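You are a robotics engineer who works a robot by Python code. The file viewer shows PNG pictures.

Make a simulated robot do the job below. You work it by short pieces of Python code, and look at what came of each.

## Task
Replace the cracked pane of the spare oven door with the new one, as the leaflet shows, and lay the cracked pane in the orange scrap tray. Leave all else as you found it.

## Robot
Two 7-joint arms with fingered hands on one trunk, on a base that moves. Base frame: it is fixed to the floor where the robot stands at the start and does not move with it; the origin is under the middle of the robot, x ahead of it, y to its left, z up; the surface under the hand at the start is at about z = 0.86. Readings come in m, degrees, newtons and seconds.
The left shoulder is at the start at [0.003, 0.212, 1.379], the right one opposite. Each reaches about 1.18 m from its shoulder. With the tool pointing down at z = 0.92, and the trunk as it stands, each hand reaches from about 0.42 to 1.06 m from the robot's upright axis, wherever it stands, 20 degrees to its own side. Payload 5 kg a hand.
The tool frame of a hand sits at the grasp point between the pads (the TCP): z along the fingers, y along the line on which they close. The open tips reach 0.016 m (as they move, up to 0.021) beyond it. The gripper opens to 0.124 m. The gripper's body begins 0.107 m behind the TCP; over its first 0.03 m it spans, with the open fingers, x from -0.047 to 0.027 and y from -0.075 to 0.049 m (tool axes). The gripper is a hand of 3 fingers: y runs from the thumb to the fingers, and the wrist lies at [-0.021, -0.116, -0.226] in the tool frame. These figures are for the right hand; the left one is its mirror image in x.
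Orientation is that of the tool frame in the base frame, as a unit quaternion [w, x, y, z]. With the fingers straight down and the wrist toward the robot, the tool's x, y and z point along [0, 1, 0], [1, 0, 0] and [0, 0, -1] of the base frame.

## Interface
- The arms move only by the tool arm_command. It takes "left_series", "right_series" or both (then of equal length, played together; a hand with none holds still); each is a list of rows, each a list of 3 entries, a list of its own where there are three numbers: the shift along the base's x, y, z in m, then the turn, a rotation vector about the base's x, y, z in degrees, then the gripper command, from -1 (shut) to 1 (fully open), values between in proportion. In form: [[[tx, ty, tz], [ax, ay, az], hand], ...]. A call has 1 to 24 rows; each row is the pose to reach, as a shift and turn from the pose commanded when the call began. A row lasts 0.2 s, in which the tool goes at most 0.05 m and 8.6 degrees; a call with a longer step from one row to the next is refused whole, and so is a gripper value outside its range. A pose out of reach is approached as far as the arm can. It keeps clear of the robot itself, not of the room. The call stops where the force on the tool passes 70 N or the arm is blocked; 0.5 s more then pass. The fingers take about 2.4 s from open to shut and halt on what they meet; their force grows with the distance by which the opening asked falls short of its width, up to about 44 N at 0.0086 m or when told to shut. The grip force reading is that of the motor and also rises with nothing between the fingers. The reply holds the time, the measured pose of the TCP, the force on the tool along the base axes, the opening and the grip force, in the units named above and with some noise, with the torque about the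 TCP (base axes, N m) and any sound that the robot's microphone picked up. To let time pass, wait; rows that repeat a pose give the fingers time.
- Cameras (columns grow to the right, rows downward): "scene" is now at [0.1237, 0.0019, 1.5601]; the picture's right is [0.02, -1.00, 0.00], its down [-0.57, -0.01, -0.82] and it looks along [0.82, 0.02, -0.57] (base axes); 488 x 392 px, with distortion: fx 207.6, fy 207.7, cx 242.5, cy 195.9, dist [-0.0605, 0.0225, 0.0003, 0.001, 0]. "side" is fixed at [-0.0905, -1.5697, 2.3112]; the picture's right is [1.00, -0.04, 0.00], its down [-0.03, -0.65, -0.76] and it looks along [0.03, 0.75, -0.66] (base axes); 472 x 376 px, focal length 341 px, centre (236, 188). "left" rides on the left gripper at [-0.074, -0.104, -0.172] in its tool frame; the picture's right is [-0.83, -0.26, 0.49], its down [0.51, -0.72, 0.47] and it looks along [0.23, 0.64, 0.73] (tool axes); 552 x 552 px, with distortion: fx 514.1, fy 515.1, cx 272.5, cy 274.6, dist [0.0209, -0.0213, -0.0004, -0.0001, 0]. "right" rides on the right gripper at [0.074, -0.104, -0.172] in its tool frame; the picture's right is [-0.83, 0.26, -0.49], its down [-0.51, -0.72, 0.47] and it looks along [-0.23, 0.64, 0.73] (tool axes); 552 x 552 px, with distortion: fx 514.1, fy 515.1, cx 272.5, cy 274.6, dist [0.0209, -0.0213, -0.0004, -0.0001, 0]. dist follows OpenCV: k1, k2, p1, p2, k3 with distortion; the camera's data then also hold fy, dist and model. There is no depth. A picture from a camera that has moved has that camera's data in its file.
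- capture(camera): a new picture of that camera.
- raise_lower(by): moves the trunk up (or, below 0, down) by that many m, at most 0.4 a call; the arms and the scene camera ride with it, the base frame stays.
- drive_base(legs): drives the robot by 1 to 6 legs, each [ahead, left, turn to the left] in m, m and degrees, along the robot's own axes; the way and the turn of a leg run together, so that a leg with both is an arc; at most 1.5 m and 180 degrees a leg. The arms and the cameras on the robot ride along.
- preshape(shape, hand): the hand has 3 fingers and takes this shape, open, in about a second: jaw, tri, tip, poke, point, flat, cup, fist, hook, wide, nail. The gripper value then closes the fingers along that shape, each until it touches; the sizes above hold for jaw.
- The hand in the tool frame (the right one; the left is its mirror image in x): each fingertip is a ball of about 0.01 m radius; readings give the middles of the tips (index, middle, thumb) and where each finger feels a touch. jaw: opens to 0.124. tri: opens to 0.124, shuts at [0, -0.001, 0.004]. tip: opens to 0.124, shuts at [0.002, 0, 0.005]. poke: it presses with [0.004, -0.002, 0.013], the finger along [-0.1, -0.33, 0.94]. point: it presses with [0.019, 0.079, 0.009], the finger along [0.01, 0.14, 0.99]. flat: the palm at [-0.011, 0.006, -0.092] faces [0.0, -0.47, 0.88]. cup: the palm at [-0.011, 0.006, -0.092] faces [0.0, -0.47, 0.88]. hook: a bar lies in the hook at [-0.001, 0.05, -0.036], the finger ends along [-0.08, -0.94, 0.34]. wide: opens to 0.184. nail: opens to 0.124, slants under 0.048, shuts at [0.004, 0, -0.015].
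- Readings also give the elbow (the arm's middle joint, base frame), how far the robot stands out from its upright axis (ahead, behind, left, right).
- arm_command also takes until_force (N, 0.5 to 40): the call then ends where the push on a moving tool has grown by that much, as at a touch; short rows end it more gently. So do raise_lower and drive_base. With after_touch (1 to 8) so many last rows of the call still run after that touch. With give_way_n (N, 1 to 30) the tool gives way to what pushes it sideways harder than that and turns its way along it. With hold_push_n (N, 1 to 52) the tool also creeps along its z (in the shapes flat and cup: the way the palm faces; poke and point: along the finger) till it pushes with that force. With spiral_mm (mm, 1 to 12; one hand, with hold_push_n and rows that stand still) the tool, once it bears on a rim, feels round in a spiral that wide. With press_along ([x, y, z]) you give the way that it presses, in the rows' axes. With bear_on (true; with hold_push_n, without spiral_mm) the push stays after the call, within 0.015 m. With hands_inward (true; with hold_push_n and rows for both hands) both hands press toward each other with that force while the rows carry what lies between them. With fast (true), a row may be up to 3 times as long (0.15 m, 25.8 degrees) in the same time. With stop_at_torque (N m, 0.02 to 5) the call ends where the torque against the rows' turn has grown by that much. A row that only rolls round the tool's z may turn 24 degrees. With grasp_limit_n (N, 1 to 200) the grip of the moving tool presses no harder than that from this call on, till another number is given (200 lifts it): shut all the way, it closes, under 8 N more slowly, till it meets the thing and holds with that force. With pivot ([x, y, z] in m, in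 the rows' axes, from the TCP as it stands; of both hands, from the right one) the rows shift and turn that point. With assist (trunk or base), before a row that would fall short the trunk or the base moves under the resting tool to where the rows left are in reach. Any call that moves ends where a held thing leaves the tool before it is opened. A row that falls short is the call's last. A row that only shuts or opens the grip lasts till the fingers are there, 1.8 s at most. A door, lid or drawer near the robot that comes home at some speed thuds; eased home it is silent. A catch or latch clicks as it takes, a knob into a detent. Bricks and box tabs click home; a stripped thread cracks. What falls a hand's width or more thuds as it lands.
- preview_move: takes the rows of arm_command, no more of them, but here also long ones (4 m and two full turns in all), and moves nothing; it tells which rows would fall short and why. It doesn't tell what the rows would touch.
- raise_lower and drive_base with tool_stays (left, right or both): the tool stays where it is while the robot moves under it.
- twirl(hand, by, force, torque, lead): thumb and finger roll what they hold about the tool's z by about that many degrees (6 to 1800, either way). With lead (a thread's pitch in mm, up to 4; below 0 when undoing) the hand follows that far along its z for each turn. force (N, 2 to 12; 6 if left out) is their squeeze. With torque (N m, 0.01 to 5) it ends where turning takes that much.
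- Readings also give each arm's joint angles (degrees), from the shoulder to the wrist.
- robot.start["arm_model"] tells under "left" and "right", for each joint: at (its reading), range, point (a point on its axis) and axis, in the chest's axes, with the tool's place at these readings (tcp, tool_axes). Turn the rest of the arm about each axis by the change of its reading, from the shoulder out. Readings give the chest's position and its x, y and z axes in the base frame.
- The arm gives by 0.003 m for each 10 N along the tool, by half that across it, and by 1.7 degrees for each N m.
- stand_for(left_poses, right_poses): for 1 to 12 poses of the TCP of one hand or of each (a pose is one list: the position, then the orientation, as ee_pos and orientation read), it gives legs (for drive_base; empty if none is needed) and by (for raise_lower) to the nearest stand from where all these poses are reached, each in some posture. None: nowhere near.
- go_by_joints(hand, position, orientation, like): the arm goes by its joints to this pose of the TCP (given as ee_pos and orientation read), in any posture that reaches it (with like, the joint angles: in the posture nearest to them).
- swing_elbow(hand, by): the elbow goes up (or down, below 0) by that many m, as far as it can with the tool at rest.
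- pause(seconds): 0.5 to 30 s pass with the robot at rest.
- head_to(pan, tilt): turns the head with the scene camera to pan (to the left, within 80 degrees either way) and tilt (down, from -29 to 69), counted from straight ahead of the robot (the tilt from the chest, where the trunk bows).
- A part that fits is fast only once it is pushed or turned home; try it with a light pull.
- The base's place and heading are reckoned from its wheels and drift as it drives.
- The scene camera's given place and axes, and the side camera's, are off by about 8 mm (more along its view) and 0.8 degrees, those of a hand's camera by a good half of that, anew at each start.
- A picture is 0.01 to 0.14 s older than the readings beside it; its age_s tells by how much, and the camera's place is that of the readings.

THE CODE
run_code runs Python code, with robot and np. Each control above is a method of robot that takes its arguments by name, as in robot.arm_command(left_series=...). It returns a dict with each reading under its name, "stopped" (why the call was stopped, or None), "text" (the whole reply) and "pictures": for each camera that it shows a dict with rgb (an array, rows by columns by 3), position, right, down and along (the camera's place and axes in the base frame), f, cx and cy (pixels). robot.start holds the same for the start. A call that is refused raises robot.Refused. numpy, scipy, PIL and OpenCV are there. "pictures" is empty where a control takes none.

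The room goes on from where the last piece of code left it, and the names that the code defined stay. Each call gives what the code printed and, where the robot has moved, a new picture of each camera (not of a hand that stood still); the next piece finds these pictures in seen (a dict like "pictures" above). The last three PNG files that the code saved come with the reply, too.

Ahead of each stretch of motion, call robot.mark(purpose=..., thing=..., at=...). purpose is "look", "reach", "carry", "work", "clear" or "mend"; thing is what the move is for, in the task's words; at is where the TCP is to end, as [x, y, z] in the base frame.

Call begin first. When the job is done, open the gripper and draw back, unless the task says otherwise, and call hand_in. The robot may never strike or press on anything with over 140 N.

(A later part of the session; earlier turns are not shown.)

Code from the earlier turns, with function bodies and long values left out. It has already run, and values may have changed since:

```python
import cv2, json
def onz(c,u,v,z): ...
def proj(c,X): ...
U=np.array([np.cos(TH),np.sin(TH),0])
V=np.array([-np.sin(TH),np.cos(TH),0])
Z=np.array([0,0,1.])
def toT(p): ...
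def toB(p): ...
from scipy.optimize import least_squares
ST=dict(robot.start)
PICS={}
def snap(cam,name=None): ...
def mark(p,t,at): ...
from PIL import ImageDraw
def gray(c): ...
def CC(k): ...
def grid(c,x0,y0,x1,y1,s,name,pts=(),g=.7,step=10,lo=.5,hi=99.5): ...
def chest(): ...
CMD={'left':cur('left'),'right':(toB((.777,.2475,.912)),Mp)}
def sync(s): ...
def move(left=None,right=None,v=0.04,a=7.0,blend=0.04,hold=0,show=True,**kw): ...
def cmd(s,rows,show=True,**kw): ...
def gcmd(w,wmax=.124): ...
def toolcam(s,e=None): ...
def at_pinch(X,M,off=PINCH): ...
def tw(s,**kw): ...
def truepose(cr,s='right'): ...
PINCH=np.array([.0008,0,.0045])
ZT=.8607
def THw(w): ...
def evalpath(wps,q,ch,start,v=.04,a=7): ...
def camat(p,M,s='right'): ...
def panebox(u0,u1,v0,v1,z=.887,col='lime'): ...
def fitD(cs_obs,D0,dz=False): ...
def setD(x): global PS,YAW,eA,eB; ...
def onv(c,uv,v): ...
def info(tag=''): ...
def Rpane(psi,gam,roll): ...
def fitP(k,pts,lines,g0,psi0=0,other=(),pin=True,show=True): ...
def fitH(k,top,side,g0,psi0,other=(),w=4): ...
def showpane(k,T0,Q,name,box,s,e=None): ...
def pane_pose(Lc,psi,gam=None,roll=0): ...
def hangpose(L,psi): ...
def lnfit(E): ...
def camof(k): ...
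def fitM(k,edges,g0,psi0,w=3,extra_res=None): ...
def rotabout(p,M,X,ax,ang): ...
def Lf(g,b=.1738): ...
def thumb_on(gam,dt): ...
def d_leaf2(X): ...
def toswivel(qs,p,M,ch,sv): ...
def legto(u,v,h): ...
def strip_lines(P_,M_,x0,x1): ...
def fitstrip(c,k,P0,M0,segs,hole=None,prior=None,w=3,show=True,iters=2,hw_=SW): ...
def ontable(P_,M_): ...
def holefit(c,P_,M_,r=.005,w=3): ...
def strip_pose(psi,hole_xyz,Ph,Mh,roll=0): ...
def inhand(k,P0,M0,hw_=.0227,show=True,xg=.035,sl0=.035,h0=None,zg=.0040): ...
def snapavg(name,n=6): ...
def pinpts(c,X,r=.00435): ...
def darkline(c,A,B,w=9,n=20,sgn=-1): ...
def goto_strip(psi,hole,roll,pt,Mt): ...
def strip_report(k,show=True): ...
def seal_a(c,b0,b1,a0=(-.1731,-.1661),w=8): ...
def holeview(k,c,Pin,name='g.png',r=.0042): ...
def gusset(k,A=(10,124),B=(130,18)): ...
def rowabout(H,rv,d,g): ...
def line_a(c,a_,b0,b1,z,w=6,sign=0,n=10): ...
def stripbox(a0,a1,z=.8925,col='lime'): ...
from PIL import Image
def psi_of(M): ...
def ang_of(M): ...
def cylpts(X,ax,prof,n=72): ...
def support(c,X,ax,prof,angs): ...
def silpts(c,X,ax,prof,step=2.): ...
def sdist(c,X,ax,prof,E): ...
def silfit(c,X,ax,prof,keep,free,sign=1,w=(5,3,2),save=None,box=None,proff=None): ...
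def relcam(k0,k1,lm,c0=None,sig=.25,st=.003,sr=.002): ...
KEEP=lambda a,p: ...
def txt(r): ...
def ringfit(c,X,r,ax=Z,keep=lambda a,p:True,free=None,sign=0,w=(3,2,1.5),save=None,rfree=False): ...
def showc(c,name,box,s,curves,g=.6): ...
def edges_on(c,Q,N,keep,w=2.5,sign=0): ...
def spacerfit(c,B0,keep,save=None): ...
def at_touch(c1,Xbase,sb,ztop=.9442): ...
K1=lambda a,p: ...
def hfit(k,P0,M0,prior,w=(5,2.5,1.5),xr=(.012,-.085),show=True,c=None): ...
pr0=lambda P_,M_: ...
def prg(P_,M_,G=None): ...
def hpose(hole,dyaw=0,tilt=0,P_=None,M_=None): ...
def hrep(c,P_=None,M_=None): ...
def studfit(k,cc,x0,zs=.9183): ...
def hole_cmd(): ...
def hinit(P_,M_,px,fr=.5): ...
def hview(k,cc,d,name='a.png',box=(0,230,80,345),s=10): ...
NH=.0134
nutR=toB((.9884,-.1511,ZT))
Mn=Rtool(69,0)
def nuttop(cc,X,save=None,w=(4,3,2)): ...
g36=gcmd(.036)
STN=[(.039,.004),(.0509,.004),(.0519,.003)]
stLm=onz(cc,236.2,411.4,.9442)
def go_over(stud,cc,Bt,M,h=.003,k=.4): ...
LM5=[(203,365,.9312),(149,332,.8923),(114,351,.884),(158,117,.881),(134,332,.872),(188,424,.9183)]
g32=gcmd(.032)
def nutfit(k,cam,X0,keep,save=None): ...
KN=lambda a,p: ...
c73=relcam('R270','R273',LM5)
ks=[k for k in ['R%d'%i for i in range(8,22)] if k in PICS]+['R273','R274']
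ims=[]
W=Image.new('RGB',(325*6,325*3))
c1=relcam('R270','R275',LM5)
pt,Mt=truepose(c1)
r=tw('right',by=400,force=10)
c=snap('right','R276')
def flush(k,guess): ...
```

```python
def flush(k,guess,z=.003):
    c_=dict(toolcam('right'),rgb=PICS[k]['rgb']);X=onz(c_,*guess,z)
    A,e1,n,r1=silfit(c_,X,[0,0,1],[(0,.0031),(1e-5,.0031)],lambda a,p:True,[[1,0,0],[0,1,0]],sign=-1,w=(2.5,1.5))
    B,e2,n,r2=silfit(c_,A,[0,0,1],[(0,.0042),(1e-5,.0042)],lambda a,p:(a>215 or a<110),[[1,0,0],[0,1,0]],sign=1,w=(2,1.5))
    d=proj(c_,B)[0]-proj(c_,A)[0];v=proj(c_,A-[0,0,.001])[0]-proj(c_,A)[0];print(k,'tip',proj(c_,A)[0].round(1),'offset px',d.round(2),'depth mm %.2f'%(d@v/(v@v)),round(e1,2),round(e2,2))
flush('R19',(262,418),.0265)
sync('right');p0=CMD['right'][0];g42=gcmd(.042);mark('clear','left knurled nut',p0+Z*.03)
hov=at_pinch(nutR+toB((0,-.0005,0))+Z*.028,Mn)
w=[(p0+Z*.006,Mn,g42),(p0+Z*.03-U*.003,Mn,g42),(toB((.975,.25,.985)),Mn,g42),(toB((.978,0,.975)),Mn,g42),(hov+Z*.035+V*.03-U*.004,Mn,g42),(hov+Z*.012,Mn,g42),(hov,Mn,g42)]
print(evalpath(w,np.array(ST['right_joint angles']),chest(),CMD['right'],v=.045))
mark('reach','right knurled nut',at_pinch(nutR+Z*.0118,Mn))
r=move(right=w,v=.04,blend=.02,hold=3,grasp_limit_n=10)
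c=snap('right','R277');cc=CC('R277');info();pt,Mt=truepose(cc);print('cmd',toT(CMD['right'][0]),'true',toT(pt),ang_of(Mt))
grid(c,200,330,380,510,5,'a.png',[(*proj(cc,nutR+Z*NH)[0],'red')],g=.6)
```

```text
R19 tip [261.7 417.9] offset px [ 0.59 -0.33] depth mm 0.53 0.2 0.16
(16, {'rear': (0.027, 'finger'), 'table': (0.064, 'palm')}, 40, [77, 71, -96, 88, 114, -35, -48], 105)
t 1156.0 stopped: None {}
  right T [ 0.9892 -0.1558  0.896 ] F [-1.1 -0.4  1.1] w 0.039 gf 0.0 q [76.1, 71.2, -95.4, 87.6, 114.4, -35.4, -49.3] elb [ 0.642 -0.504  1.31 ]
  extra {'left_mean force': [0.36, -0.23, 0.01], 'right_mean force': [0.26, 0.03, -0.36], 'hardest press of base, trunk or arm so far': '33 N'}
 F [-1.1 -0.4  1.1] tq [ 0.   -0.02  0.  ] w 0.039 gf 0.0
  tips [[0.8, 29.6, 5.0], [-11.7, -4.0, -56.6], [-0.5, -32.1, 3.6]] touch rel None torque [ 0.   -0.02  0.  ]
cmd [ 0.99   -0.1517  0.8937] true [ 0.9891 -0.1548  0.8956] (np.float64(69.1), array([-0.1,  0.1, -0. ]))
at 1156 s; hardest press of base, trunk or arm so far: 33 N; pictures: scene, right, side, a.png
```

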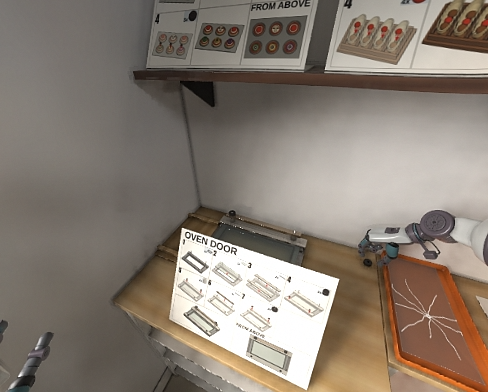

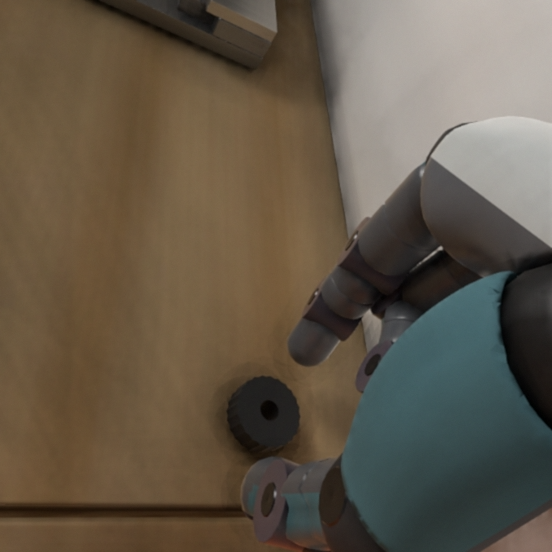

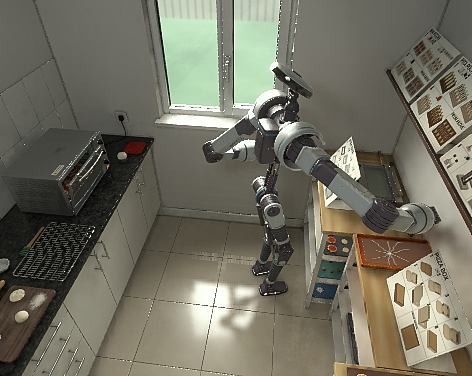

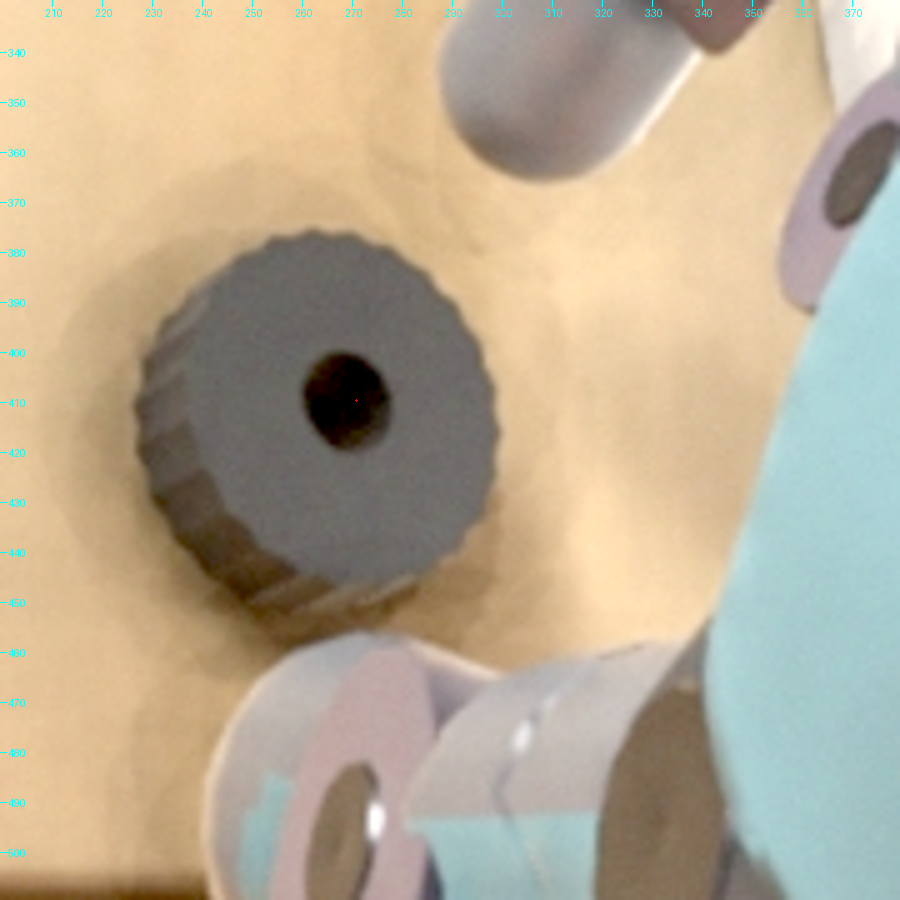

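```python
Xt,e=nuttop(cc,nutR+Z*NH);print(toT(Xt),e)
tgt=at_pinch(np.r_[Xt[:2],ZT+.0118],Mn)+toB((0,.001,-.0005))
r=move(right=[(tgt+Z*.009,Mn,gcmd(.04)),(tgt,Mn,g36)],v=.008,blend=.003,hold=1)
c=snap('right','R278');cc=CC('R278');pt,Mt=truepose(cc)
Xt2,e=nuttop(cc,Xt,w=(6,3,2));off=Xt2-(pt+Mt@PINCH);off[2]=0;print(toT(Xt2),e,'true',toT(pt),'off',toT(off))
if e<.5 and np.linalg.norm(off)<.005 and pt[2]<.879:
    d=off*.6
    r=cmd('right',[[d,[0,0,0],gcmd(.034)],[d,[0,0,0],gcmd(.031)],[d,[0,0,0],-1],[d,[0,0,0],-1]],grasp_limit_n=10)
    c=snap('right','R279');cc=CC('R279');pt,Mt=truepose(cc);info()
    Xt2,e=nuttop(cc,Xt,'b.png',w=(6,3,2));NT=Mt.T@(Xt2-pt);print(toT(Xt2),e,'true',toT(pt),'top in tool',NT)
    if e<.5 and .021<ST['right_grip_width']<.029 and abs(NT[0]-.001)<.003:
        NB_=NT+[0,0,NH];p0=CMD['right'][0];stR=toB((.9796,.1378,.9442))
        hov=stR+Z*.016-Mn@NB_+Mn@np.array([-.008,-.002,0])
        w=[(p0+Z*.05-U*.003,Mn,-1),(toB((.98,-.03,.985)),Mn,-1),(hov+Z*.008-V*.03-U*.003,Mn,-1),(hov+Z*.003-V*.004,Mn,-1),(hov,Mn,-1)]
        mark('carry','right knurled nut',stR-Z*.0095-Mn@NB_)
        r=move(right=w,v=.035,blend=.03,hold=4)
        c=snap('right','R280');cc=CC('R280');info();pt,Mt=truepose(cc);print('cmd',toT(CMD['right'][0]),'true',toT(pt),ang_of(Mt))
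        showc(c,'a.png',(180,350,340,470),7,[(silpts(cc,stR-Z*.0519,Z,STN)[0],'red')])
```

```text
[ 0.9876 -0.1512  0.8741] 0.23426864045863738
t 1157.2 stopped: None {}
  right T [ 0.9907 -0.1524  0.8765] F [-0.3  0.8 -0.4] w 0.0348 gf 0.1 q [74.4, 70.2, -95.2, 86.5, 114.8, -34.2, -50.2] elb [ 0.645 -0.495  1.3  ]
  extra {'hardest press of base, trunk or arm so far': '33 N'}
[ 0.9891 -0.1506  0.8741] 0.1468956744503913 true [ 0.99   -0.1513  0.8782] off [-0.0002  0.0004  0.    ]
t 1159.1 stopped: None {}
  right T [ 0.9918 -0.1534  0.8774] F [-0.4  0.7  0.9] w 0.0244 gf 9.8 q [74.4, 70.1, -95.1, 86.3, 114.8, -34.3, -50.3] elb [ 0.646 -0.495  1.301]
  extra {'left_mean force': [0.16, -0.04, -0.02], 'right_mean force': [-0.13, 0.05, 0.05], 'right_touch': [[0.0024, 0.0131, 0.0049], None, [-0.0002, -0.0151, 0.0026]], 'hardest press of base, trunk or arm so far': '33 N'}
 F [-0.4  0.7  0.9] tq [-0.04 -0.05  0.01] w 0.0244 gf 9.8
  tips [[1.6, 19.4, 5.0], [-11.8, -4.1, -66.5], [0.3, -22.7, 3.3]] touch rel [[0.8, -6.3, -0.1], None, [-0.5, 7.6, -0.7]] torque [-0.04 -0.05  0.01]
[ 0.9879 -0.1524  0.8741] 0.14976627173939505 true [ 0.9907 -0.1521  0.8768] top in tool [ 0.0025 -0.0013  0.0027]
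t 1162.3 stopped: None {}
  right T [0.9909 0.1301 0.9795] F [ 0.2 -0.3 -1.2] w 0.0235 gf 10.0 q [87.6, 50.0, -98.1, 90.4, 89.2, -38.2, -8.3] elb [ 0.748 -0.353  1.322]
  extra {'left_mean force': [-0.09, 0.31, 0.24], 'right_mean force': [0.22, 0.32, -0.21], 'right_touch': [[0.0019, 0.0128, 0.0042], None, [0.0001, -0.0157, 0.0026]], 'hardest press of base, trunk or arm so far': '33 N'}
 F [ 0.2 -0.3 -1.2] tq [ 0.02 -0.03  0.01] w 0.0235 gf 10.0
  tips [[1.6, 19.4, 5.0], [-11.9, -4.0, -71.3], [0.3, -22.7, 3.3]] touch rel [[0.3, -6.6, -0.8], None, [-0.2, 7.0, -0.7]] torque [ 0.02 -0.03  0.01]
cmd [0.9891 0.1334 0.9763] true [0.9899 0.1299 0.9787] (np.float64(69.0), array([-0.1,  0.1, -0. ]))
at 1162 s; hardest press of base, trunk or arm so far: 33 N; pictures: scene, right, side, b.png, a.png
```

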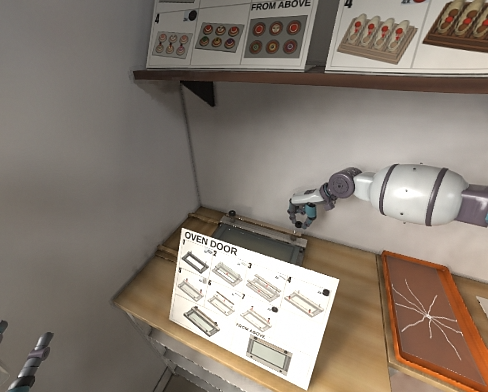

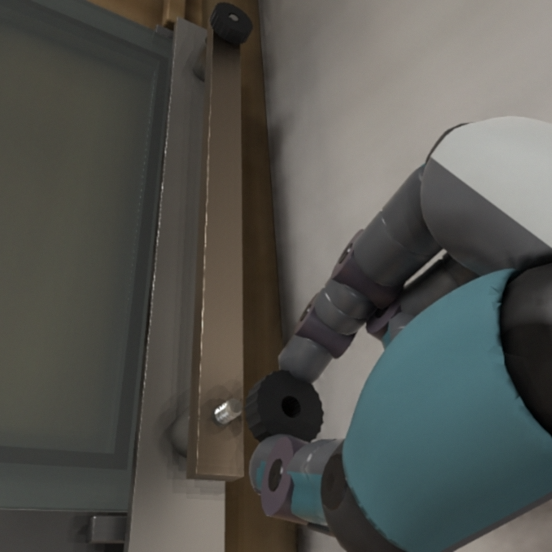

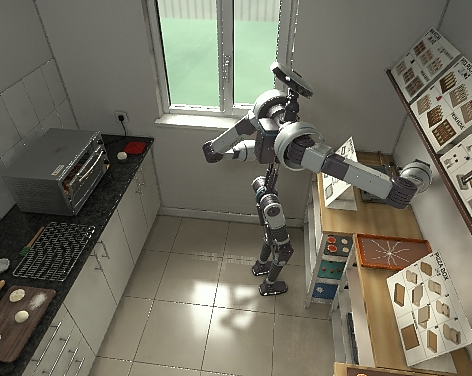

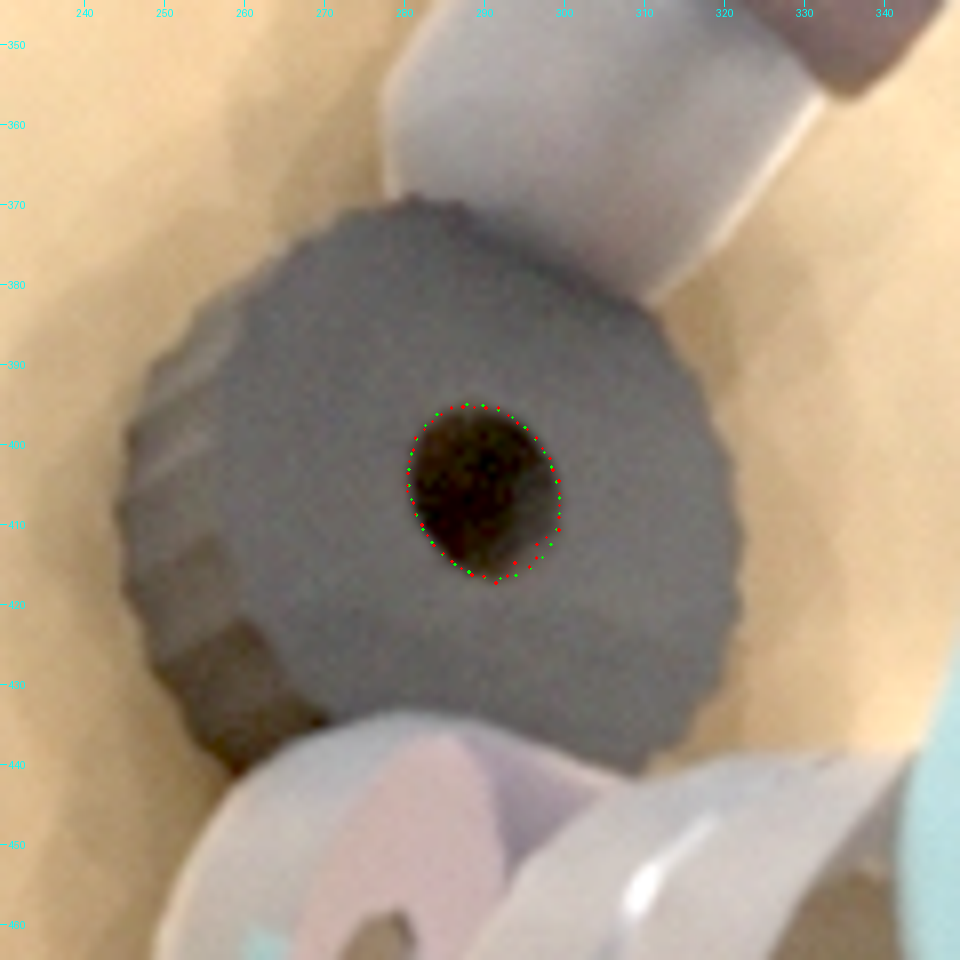

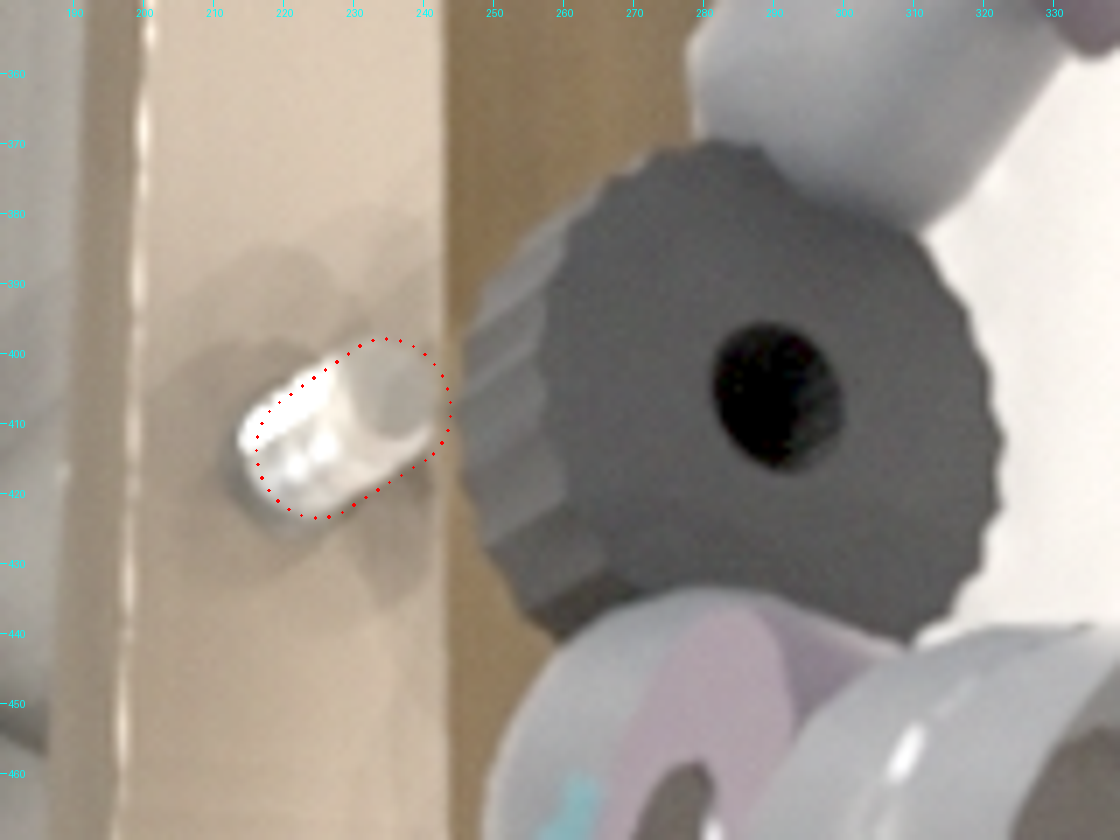

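```python
tc=toolcam('right');NB_=onz(tc,290.4,406.3,.003)+[0,0,NH];stRm=onz(cc,235.0,405.3,.9442);print(NB_,'stud',toT(stRm),'nut base',toT(pt+Mt@NB_))
r=go_over(stRm,cc,NB_,Mn,.0035,k=.6)
c=snap('right','R281');info()
LM6=[(196,473,.9312),(96,517,.884),(233,17,.9442),(178,21,.8923),(128,467,.875),(200,68,.90)]
c1=relcam('R280','R281',LM6);pt,Mt=truepose(c1);sb=pt+Mt@NB_;print('nut base',toT(sb),'off',toT(stRm-sb),'arm offset',toT(pt-CMD['right'][0]))
showc(c,'a.png',(180,350,340,490),7,[(silpts(c1,stRm-Z*.0519,Z,STN)[0],'red')])
```

```text
[ 0.0022 -0.0012  0.0164] stud [0.9788 0.1382 0.9442] nut base [0.9874 0.1296 0.9623]
t 1164.0 stopped: None {}
  right T [0.9818 0.1384 0.9654] F [0.4 0.5 0.3] w 0.0223 gf 10.0 q [87.5, 49.3, -99.6, 91.0, 87.4, -36.6, -6.1] elb [ 0.75  -0.346  1.318]
  extra {'left_mean force': [0.32, 0.41, -0.13], 'right_mean force': [-0.26, -0.11, -0.2], 'right_touch': [[0.0019, 0.0129, 0.0049], None, [0.0013, -0.0157, 0.0034]], 'hardest press of base, trunk or arm so far': '33 N'}
 F [0.4 0.5 0.3] tq [-0.02  0.01  0.  ] w 0.0223 gf 10.0
  tips [[1.6, 19.4, 5.0], [-12.0, -2.2, -72.1], [0.2, -24.3, 4.1]] touch rel [[0.3, -6.5, -0.1], None, [1.1, 8.6, -0.7]] torque [-0.02  0.01  0.  ]
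  relcam q [0.96 0.94 0.99 0.99 0.96 0.96] dx [0.7 0.3 1.2] rot [ 0.04  0.28 -0.14] res 0.92
nut base [0.9783 0.1382 0.9489] off [ 0.0005  0.     -0.0047] arm offset [-0.0001 -0.0014  0.0021]
at 1164 s; hardest press of base, trunk or arm so far: 33 N; pictures: scene, right, side, a.png
```

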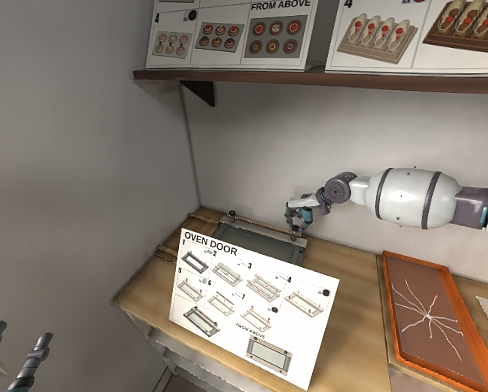

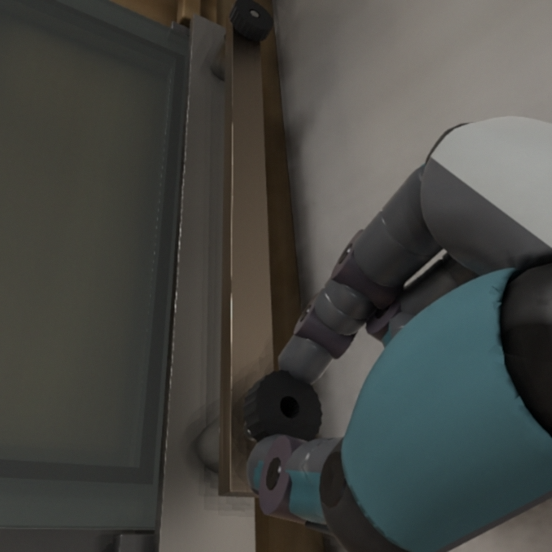

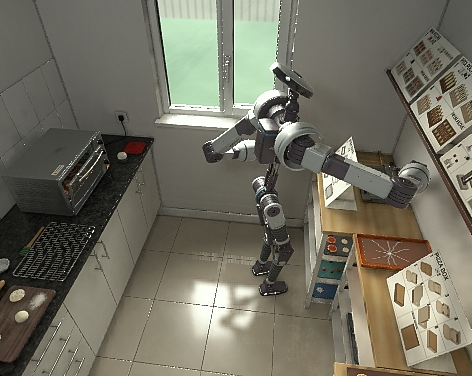

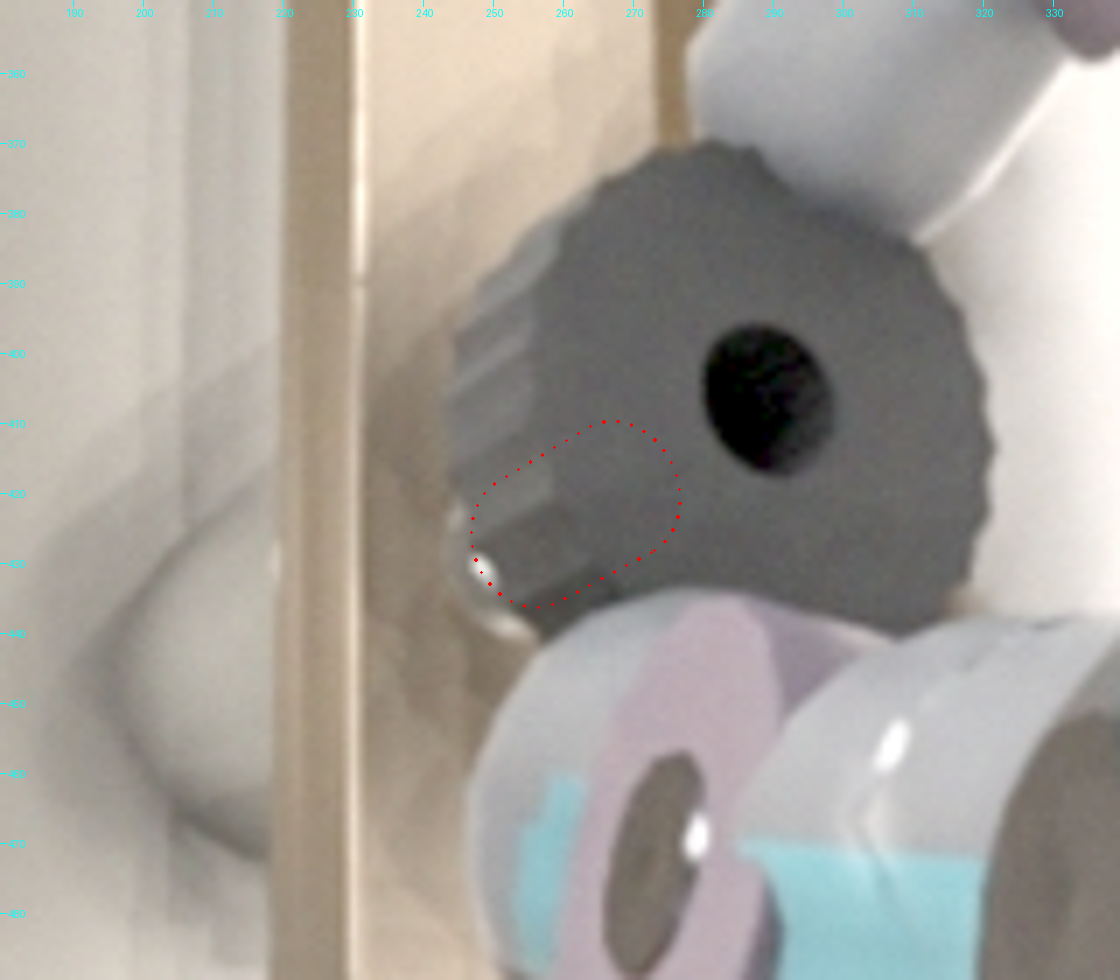

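```python
NB_=onz(tc,289.2,406.6,.003)+[0,0,NH]
rows=[[toB((a_*.001,b_*.001,0))-Z*z,[0,0,0],-1] for a_,b_,z in((.5,-.1,.001),(.8,-.2,.002),(.8,-.2,.002),(.8,-.2,.002),(.8,-.2,.002),(.8,-.2,.002))]
r=cmd('right',rows,hold_push_n=2.5);txt(r);info()
c=snap('right','R282');c1=relcam('R280','R282',LM6);pt,Mt=truepose(c1);sb=pt+Mt@NB_;print('nut base',toT(sb),'off',toT(stRm-sb))
if sb[2]<.9425:
    L=sb[2]-.9343;zs=list(np.arange(.002,L-.001,.002))+[L,L+.0015,L+.003,L+.004]
    r=cmd('right',[[-Z*z,[0,0,0],-1] for z in zs],until_force=3);txt(r);info()
    c=snap('right','R283');c1=relcam('R280','R283',LM6);pt,Mt=truepose(c1);sb=pt+Mt@NB_;print('tcp',toT(pt),'nut base',toT(sb),'off',toT(stRm-sb))
showc(c,'a.png',(210,350,340,470),8,[(proj(c1,cylpts(stRm,Z,[(0,.003)],16)),'red')],g=.45)
```

```text
t 1165.7 stopped: None {}
  right T [0.9813 0.1386 0.9567] F [ 0.3  0.2 -0.5] w 0.0223 gf 9.9 q [86.8, 49.1, -99.6, 90.4, 87.2, -36.1, -6.5] elb [ 0.748 -0.344  1.315]
  extra {'left_mean force': [0.15, 0.03, 0.15], 'right_mean force': [0.35, 0.46, 0.02], 'right_touch': [[0.002, 0.0137, 0.0053], None, [0.0003, -0.0153, 0.0036]], 'hardest press of base, trunk or arm so far': '33 N'}
['clock: 1165.7', 'hardest press of base, trunk or arm so far: 33 N']
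 F [ 0.3  0.2 -0.5] tq [ 0.01 -0.01  0.01] w 0.0223 gf 9.9
  tips [[1.6, 19.4, 5.0], [-12.0, -2.2, -72.1], [0.4, -22.1, 3.8]] touch rel [[0.4, -5.7, 0.3], None, [-0.1, 6.8, -0.2]] torque [ 0.01 -0.01  0.01]
Traceback (most recent call last):
  File "code491", line 5, in <module>
    c=snap('right','R282');c1=relcam('R280','R282',LM6);pt,Mt=truepose(c1);sb=pt+Mt@NB_;print('nut base',toT(sb),'off',toT(stRm-sb))
                              ~~~~~~^^^^^^^^^^^^^^^^^^^
  File "code413", line 6, in relcam
    g=proj(c1,P_)[0]-[u,v];uv,q=track(k0,k1,(u,v),h=10,guess=g,S=8);ob.append(uv);ok.append(q)
                                ~~~~~^^^^^^^^^^^^^^^^^^^^^^^^^^^^^^
  File "code227", line 4, in track
    m=cv2.matchTemplate(W,T,cv2.TM_CCOEFF_NORMED);_,mx,_,loc=cv2.minMaxLoc(m);w=np.eye(2,3,dtype=np.float32);w[0,2]=X0+loc[0];w[1,2]=Y0+loc[1]
cv2.error: OpenCV(4.12.0) /io/opencv/modules/imgproc/src/templmatch.cpp:1179: error: (-215:Assertion failed) _img.size().height <= _templ.size().height && _img.size().width <= _templ.size().width in function 'matchTemplate'
at 1166 s; hardest press of base, trunk or arm so far: 33 N; pictures: scene, right, side
```

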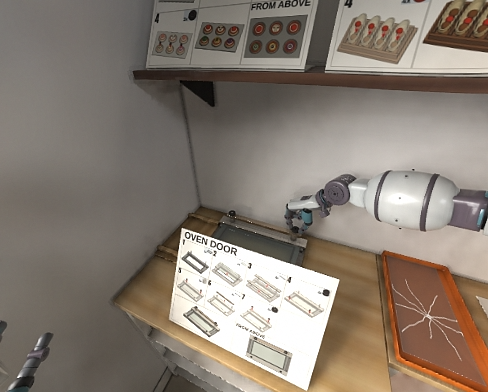

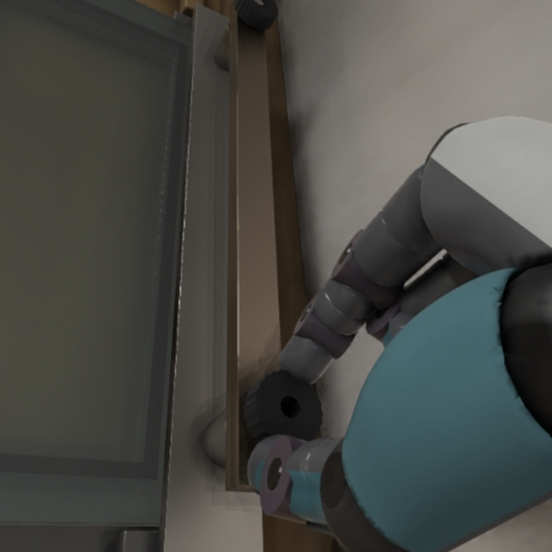

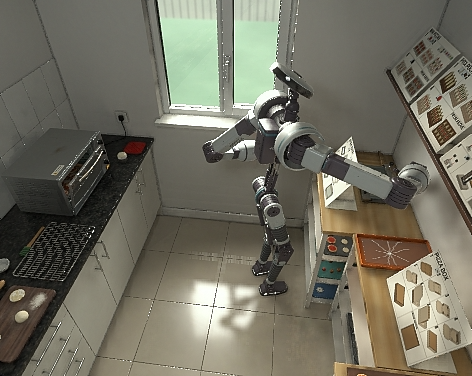

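```python
r=cmd('right',[[-Z*z,[0,0,0],-1] for z in(.002,.004,.0055,.007,.0085,.010)],until_force=3);txt(r);info()
c=snap('right','R283');grid(c,210,350,340,470,8,'a.png',g=.45)
```

```text
t 1167.3 stopped: stopped in row 6 (right hand): the force on the tool changed by as much as was asked; the commanded pose now lies on the row's line, as far along as the tool got {}
  right T [0.9812 0.1379 0.952 ] F [-0.1  0.8  0.9] w 0.0222 gf 9.9 q [86.3, 48.9, -99.4, 90.1, 87.1, -35.8, -6.7] elb [ 0.75  -0.347  1.311]
  extra {'right_touch': [[0.003, 0.0137, 0.0054], None, [0.0, -0.0145, 0.0032]], 'hardest press of base, trunk or arm so far': '33 N'}
['clock: 1167.3', 'hardest press of base, trunk or arm so far: 33 N', "stopped in row 6 (right hand): the force on the tool changed by as much as was asked; the commanded pose now lies on the row's line, as far along as the tool got"]
 F [-0.1  0.8  0.9] tq [ 0.05 -0.   -0.02] w 0.0222 gf 9.9
  tips [[1.6, 19.4, 5.0], [-12.0, -2.2, -72.1], [0.6, -23.5, 2.7]] touch rel [[1.4, -5.7, 0.4], None, [-0.6, 9.0, 0.5]] torque [ 0.05 -0.   -0.02]
at 1167 s; hardest press of base, trunk or arm so far: 33 N; pictures: scene, right, side, a.png
```

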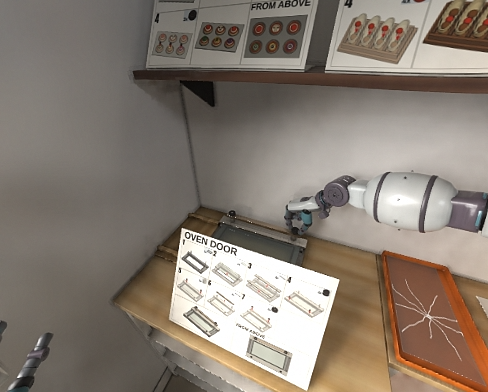

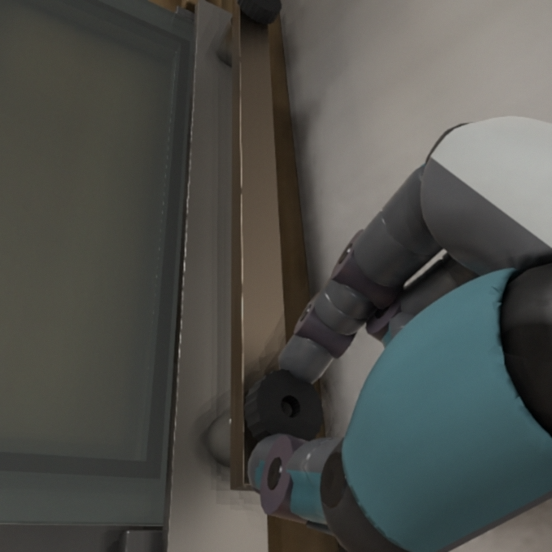

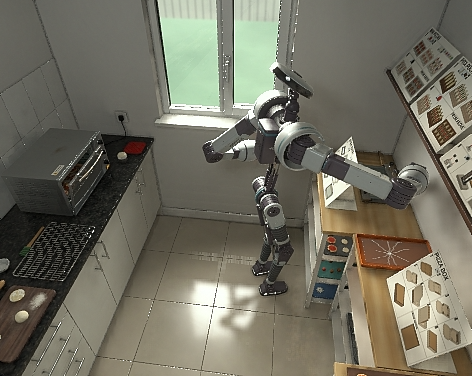

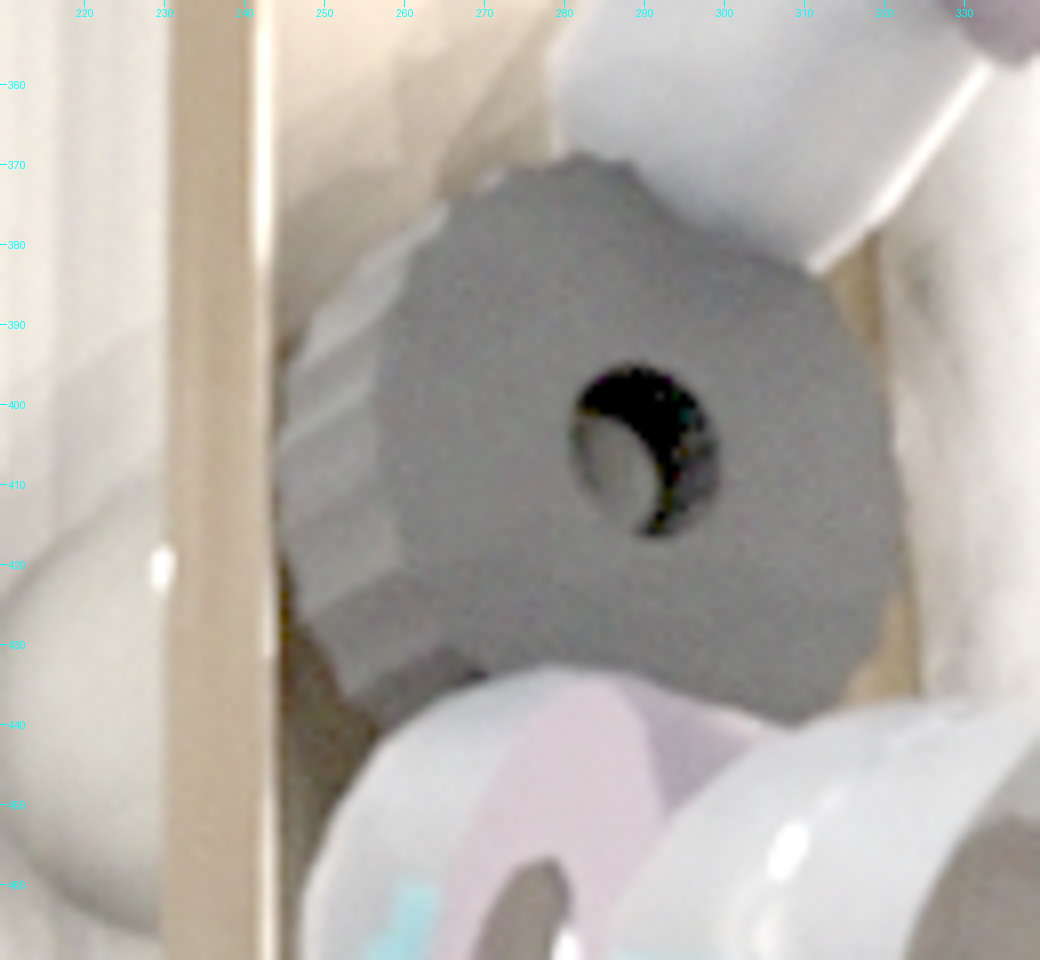

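```python
mark('work','right knurled nut',CMD['right'][0]-Z*.003)
d=Mn@np.array([.0014,-.0007,0])
r=cmd('right',[[[0,0,0],[0,0,0],g32],[d-Z*.002,[0,0,0],g32],[d-Z*.003,[0,0,0],g32]])
r=tw('right',by=900,force=8);txt(r)
c=snap('right','R284');grid(c,210,350,340,470,8,'a.png',g=.45)
```

```text
t 1169.9 stopped: None {}
  right T [0.9801 0.1376 0.949 ] F [-1.5  0.4  0.2] w 0.0303 gf 0.0 q [86.1, 49.0, -99.4, 90.4, 86.7, -35.7, -6.4] elb [ 0.751 -0.346  1.311]
  extra {'hardest press of base, trunk or arm so far': '33 N'}
t 1196.6 stopped: None {}
  right T [0.9802 0.1372 0.9493] F [ 0.8 -0.7  0.8] w 0.0292 gf 0.1 q [86.1, 49.1, -99.4, 90.4, 86.7, -35.8, -6.4] elb [ 0.751 -0.346  1.311]
  extra {'left_mean force': [0.01, 0.24, 0.09], 'right_mean force': [1.36, 1.56, 0.14], 'hardest press of base, trunk or arm so far': '33 N', 'fingers rolled': 520.0, 'strokes': 12}
  tips [[0.0024, 0.0262, 0.0064], [-0.0123, -0.0038, -0.0629], [0.0011, -0.0276, 0.0039]]
['clock: 1196.6', 'hardest press of base, trunk or arm so far: 33 N', 'fingers rolled: 520.0', 'strokes: 12']
at 1197 s; hardest press of base, trunk or arm so far: 33 N; pictures: scene, right, side, a.png
```

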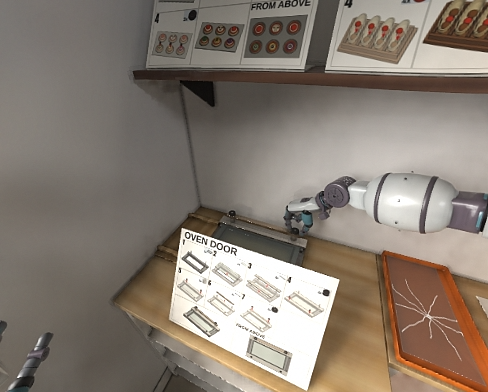

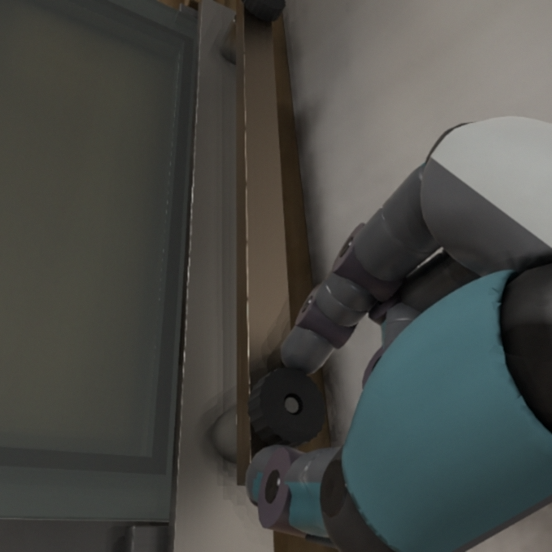

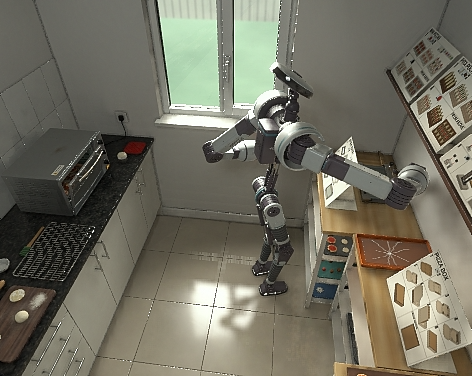

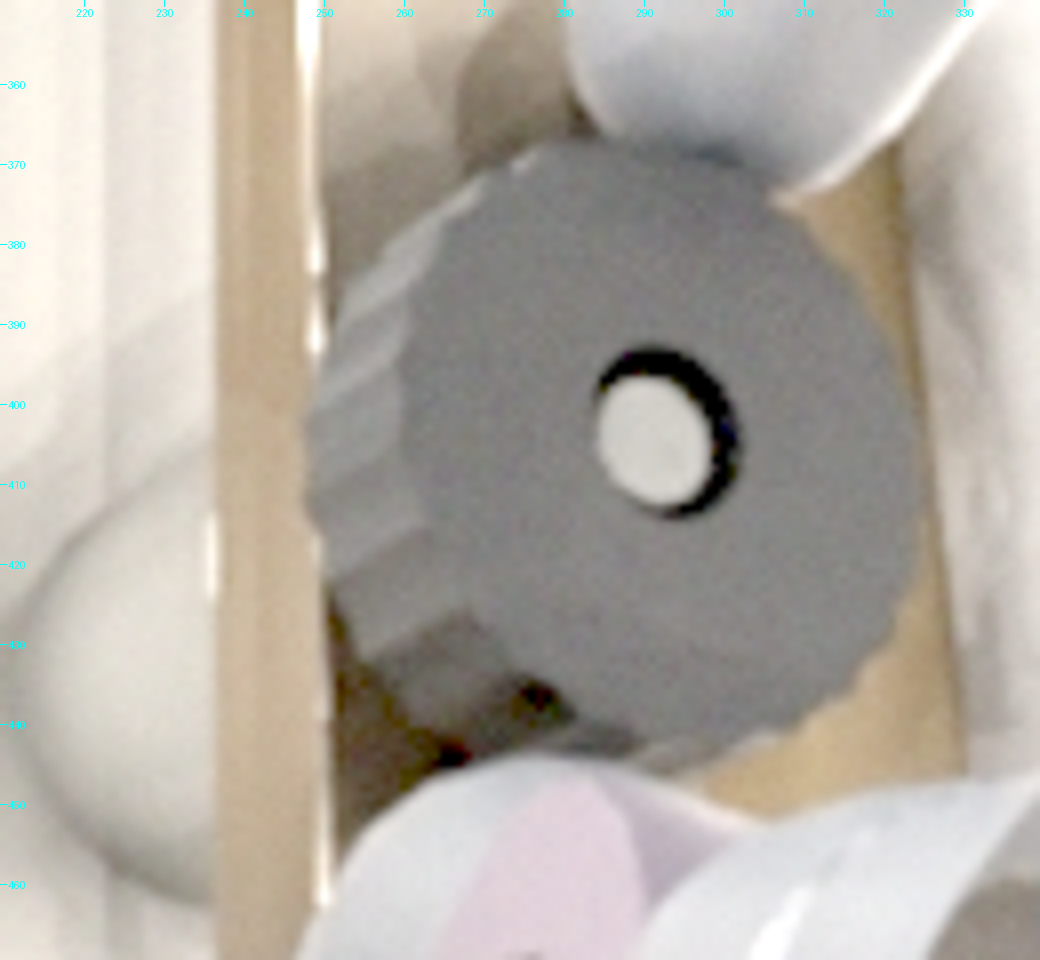

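```python
flush('R284',(291.3,404.5))
r=cmd('right',[[-Z*.0012,[0,0,0],gcmd(.031)]]*2)
r=tw('right',by=520,force=10);txt(r)
c=snap('right','R285');grid(c,210,350,340,470,8,'a.png',g=.45)
g_=cv2.GaussianBlur(gray(c),(0,0),3)[390:420,280:310];iy,ix=np.unravel_index(g_.argmax(),g_.shape);flush('R285',(280+ix,390+iy))
```

```text
R284 tip [291.3 404.6] offset px [ 1.88 -0.91] depth mm 1.38 0.16 0.14
t 1197.3 stopped: None {}
  right T [0.9802 0.1373 0.9494] F [-0.1  1.2  0.5] w 0.0323 gf 0.0 q [86.1, 49.1, -99.4, 90.4, 86.7, -35.8, -6.4] elb [ 0.751 -0.346  1.311]
  extra {'hardest press of base, trunk or arm so far': '33 N'}
t 1214.3 stopped: it turns too hard, or the strokes slip, at about 0.26 N m {}
  right T [0.9802 0.1374 0.9493] F [ 0.2 -0.8  0.5] w 0.036 gf 0.0 q [86.1, 49.1, -99.4, 90.4, 86.7, -35.8, -6.4] elb [ 0.749 -0.342  1.309]
  extra {'left_mean force': [0.3, -0.36, -0.08], 'right_mean force': [0.37, 0.1, 0.09], 'hardest press of base, trunk or arm so far': '33 N', 'fingers rolled': 284.0, 'strokes': 7}
  tips [[0.0016, 0.0284, 0.0044], [-0.0129, -0.0042, -0.0614], [0.0002, -0.0267, 0.0029]]
['clock: 1214.3', 'hardest press of base, trunk or arm so far: 33 N', 'fingers rolled: 284.0', 'strokes: 7', 'stopped: it turns too hard, or the strokes slip, at about 0.26 N m']
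R285 tip [291.1 404.5] offset px [ 0.18 -0.24] depth mm 0.18 0.13 0.11
at 1214 s; hardest press of base, trunk or arm so far: 33 N; pictures: scene, right, side, a.png
```

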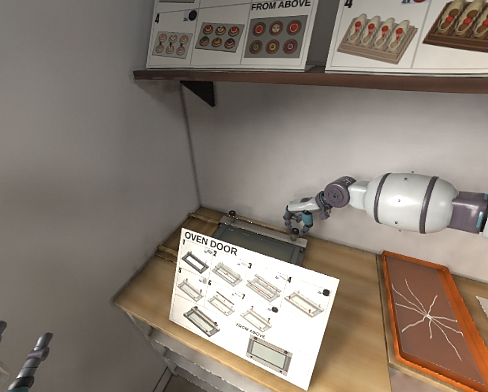

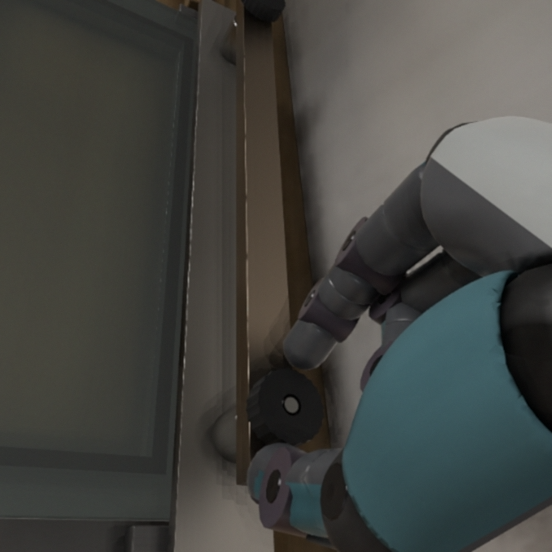

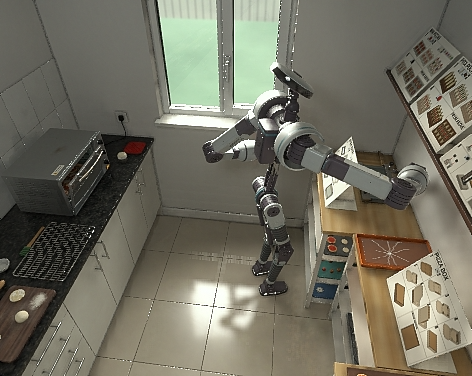

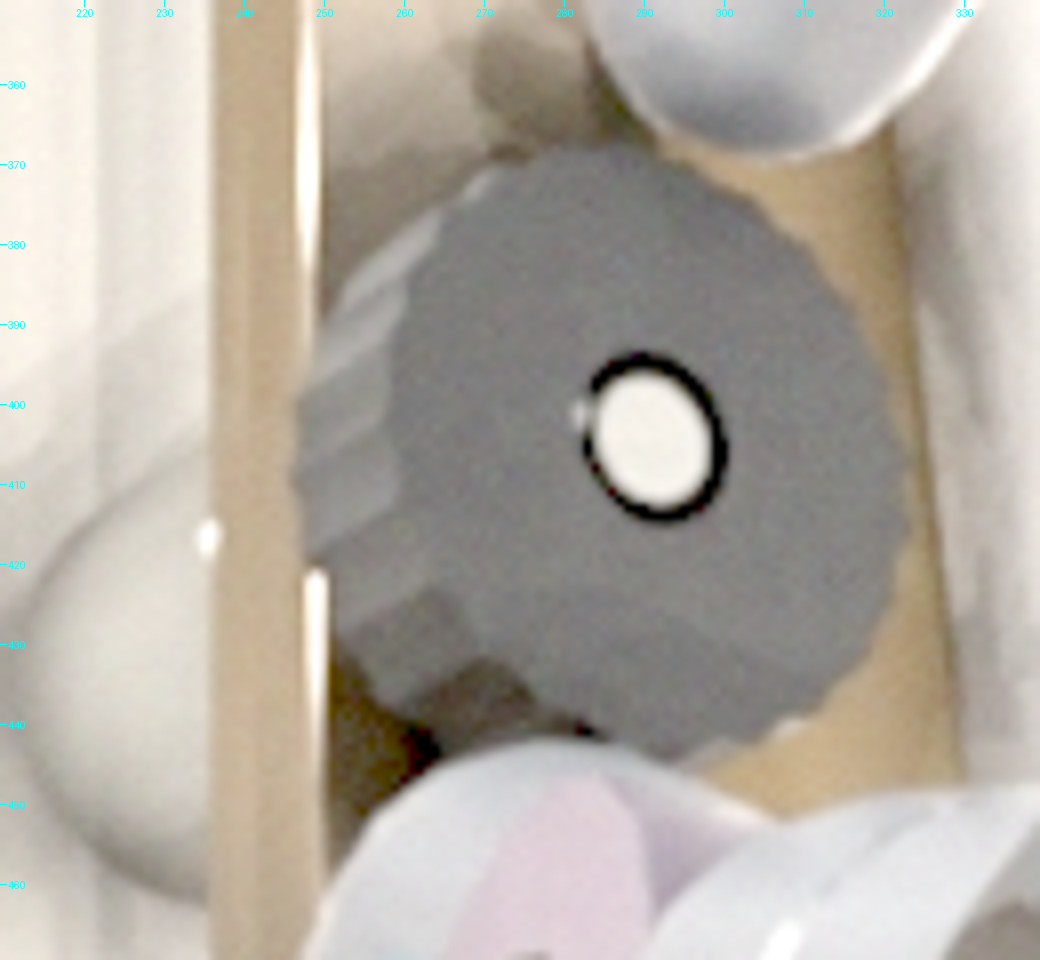

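```python
r=cmd('right',[[-Z*.0015,[0,0,0],gcmd(.034)]]*2)
r=tw('right',by=120,force=10);txt(r)
c=snap('right','R286');grid(c,210,350,340,470,8,'a.png',g=.45)
g_=cv2.GaussianBlur(gray(c),(0,0),3)[390:420,280:310];iy,ix=np.unravel_index(g_.argmax(),g_.shape);flush('R286',(280+ix,390+iy))
```

```text
t 1215.0 stopped: None {}
  right T [0.982  0.1361 0.9473] F [ 0.3 -0.  -0.1] w 0.0339 gf 0.0 q [86.0, 49.0, -99.4, 90.3, 86.7, -35.7, -6.5] elb [ 0.753 -0.348  1.309]
  extra {'hardest press of base, trunk or arm so far': '33 N'}
t 1222.2 stopped: it turns too hard, or the strokes slip, at about 0.29 N m {}
  right T [0.9811 0.1363 0.947 ] F [ 1.  -0.2 -0.1] w 0.0373 gf 0.0 q [85.9, 49.0, -99.4, 90.3, 86.6, -35.7, -6.4] elb [ 0.753 -0.348  1.309]
  extra {'left_mean force': [-0.11, 0.18, -0.06], 'right_mean force': [-0.18, -0.38, 0.08], 'hardest press of base, trunk or arm so far': '33 N', 'fingers rolled': 61.0, 'strokes': 2}
  tips [[0.0019, 0.0281, 0.0042], [-0.0119, -0.004, -0.0615], [-0.0008, -0.0256, 0.0024]]
['clock: 1222.2', 'hardest press of base, trunk or arm so far: 33 N', 'fingers rolled: 61.0', 'strokes: 2', 'stopped: it turns too hard, or the strokes slip, at about 0.29 N m']
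R286 tip [289.4 406.3] offset px [ 0.3 -0.2] depth mm 0.24 0.08 0.17
at 1222 s; hardest press of base, trunk or arm so far: 33 N; pictures: scene, side, a.png
```

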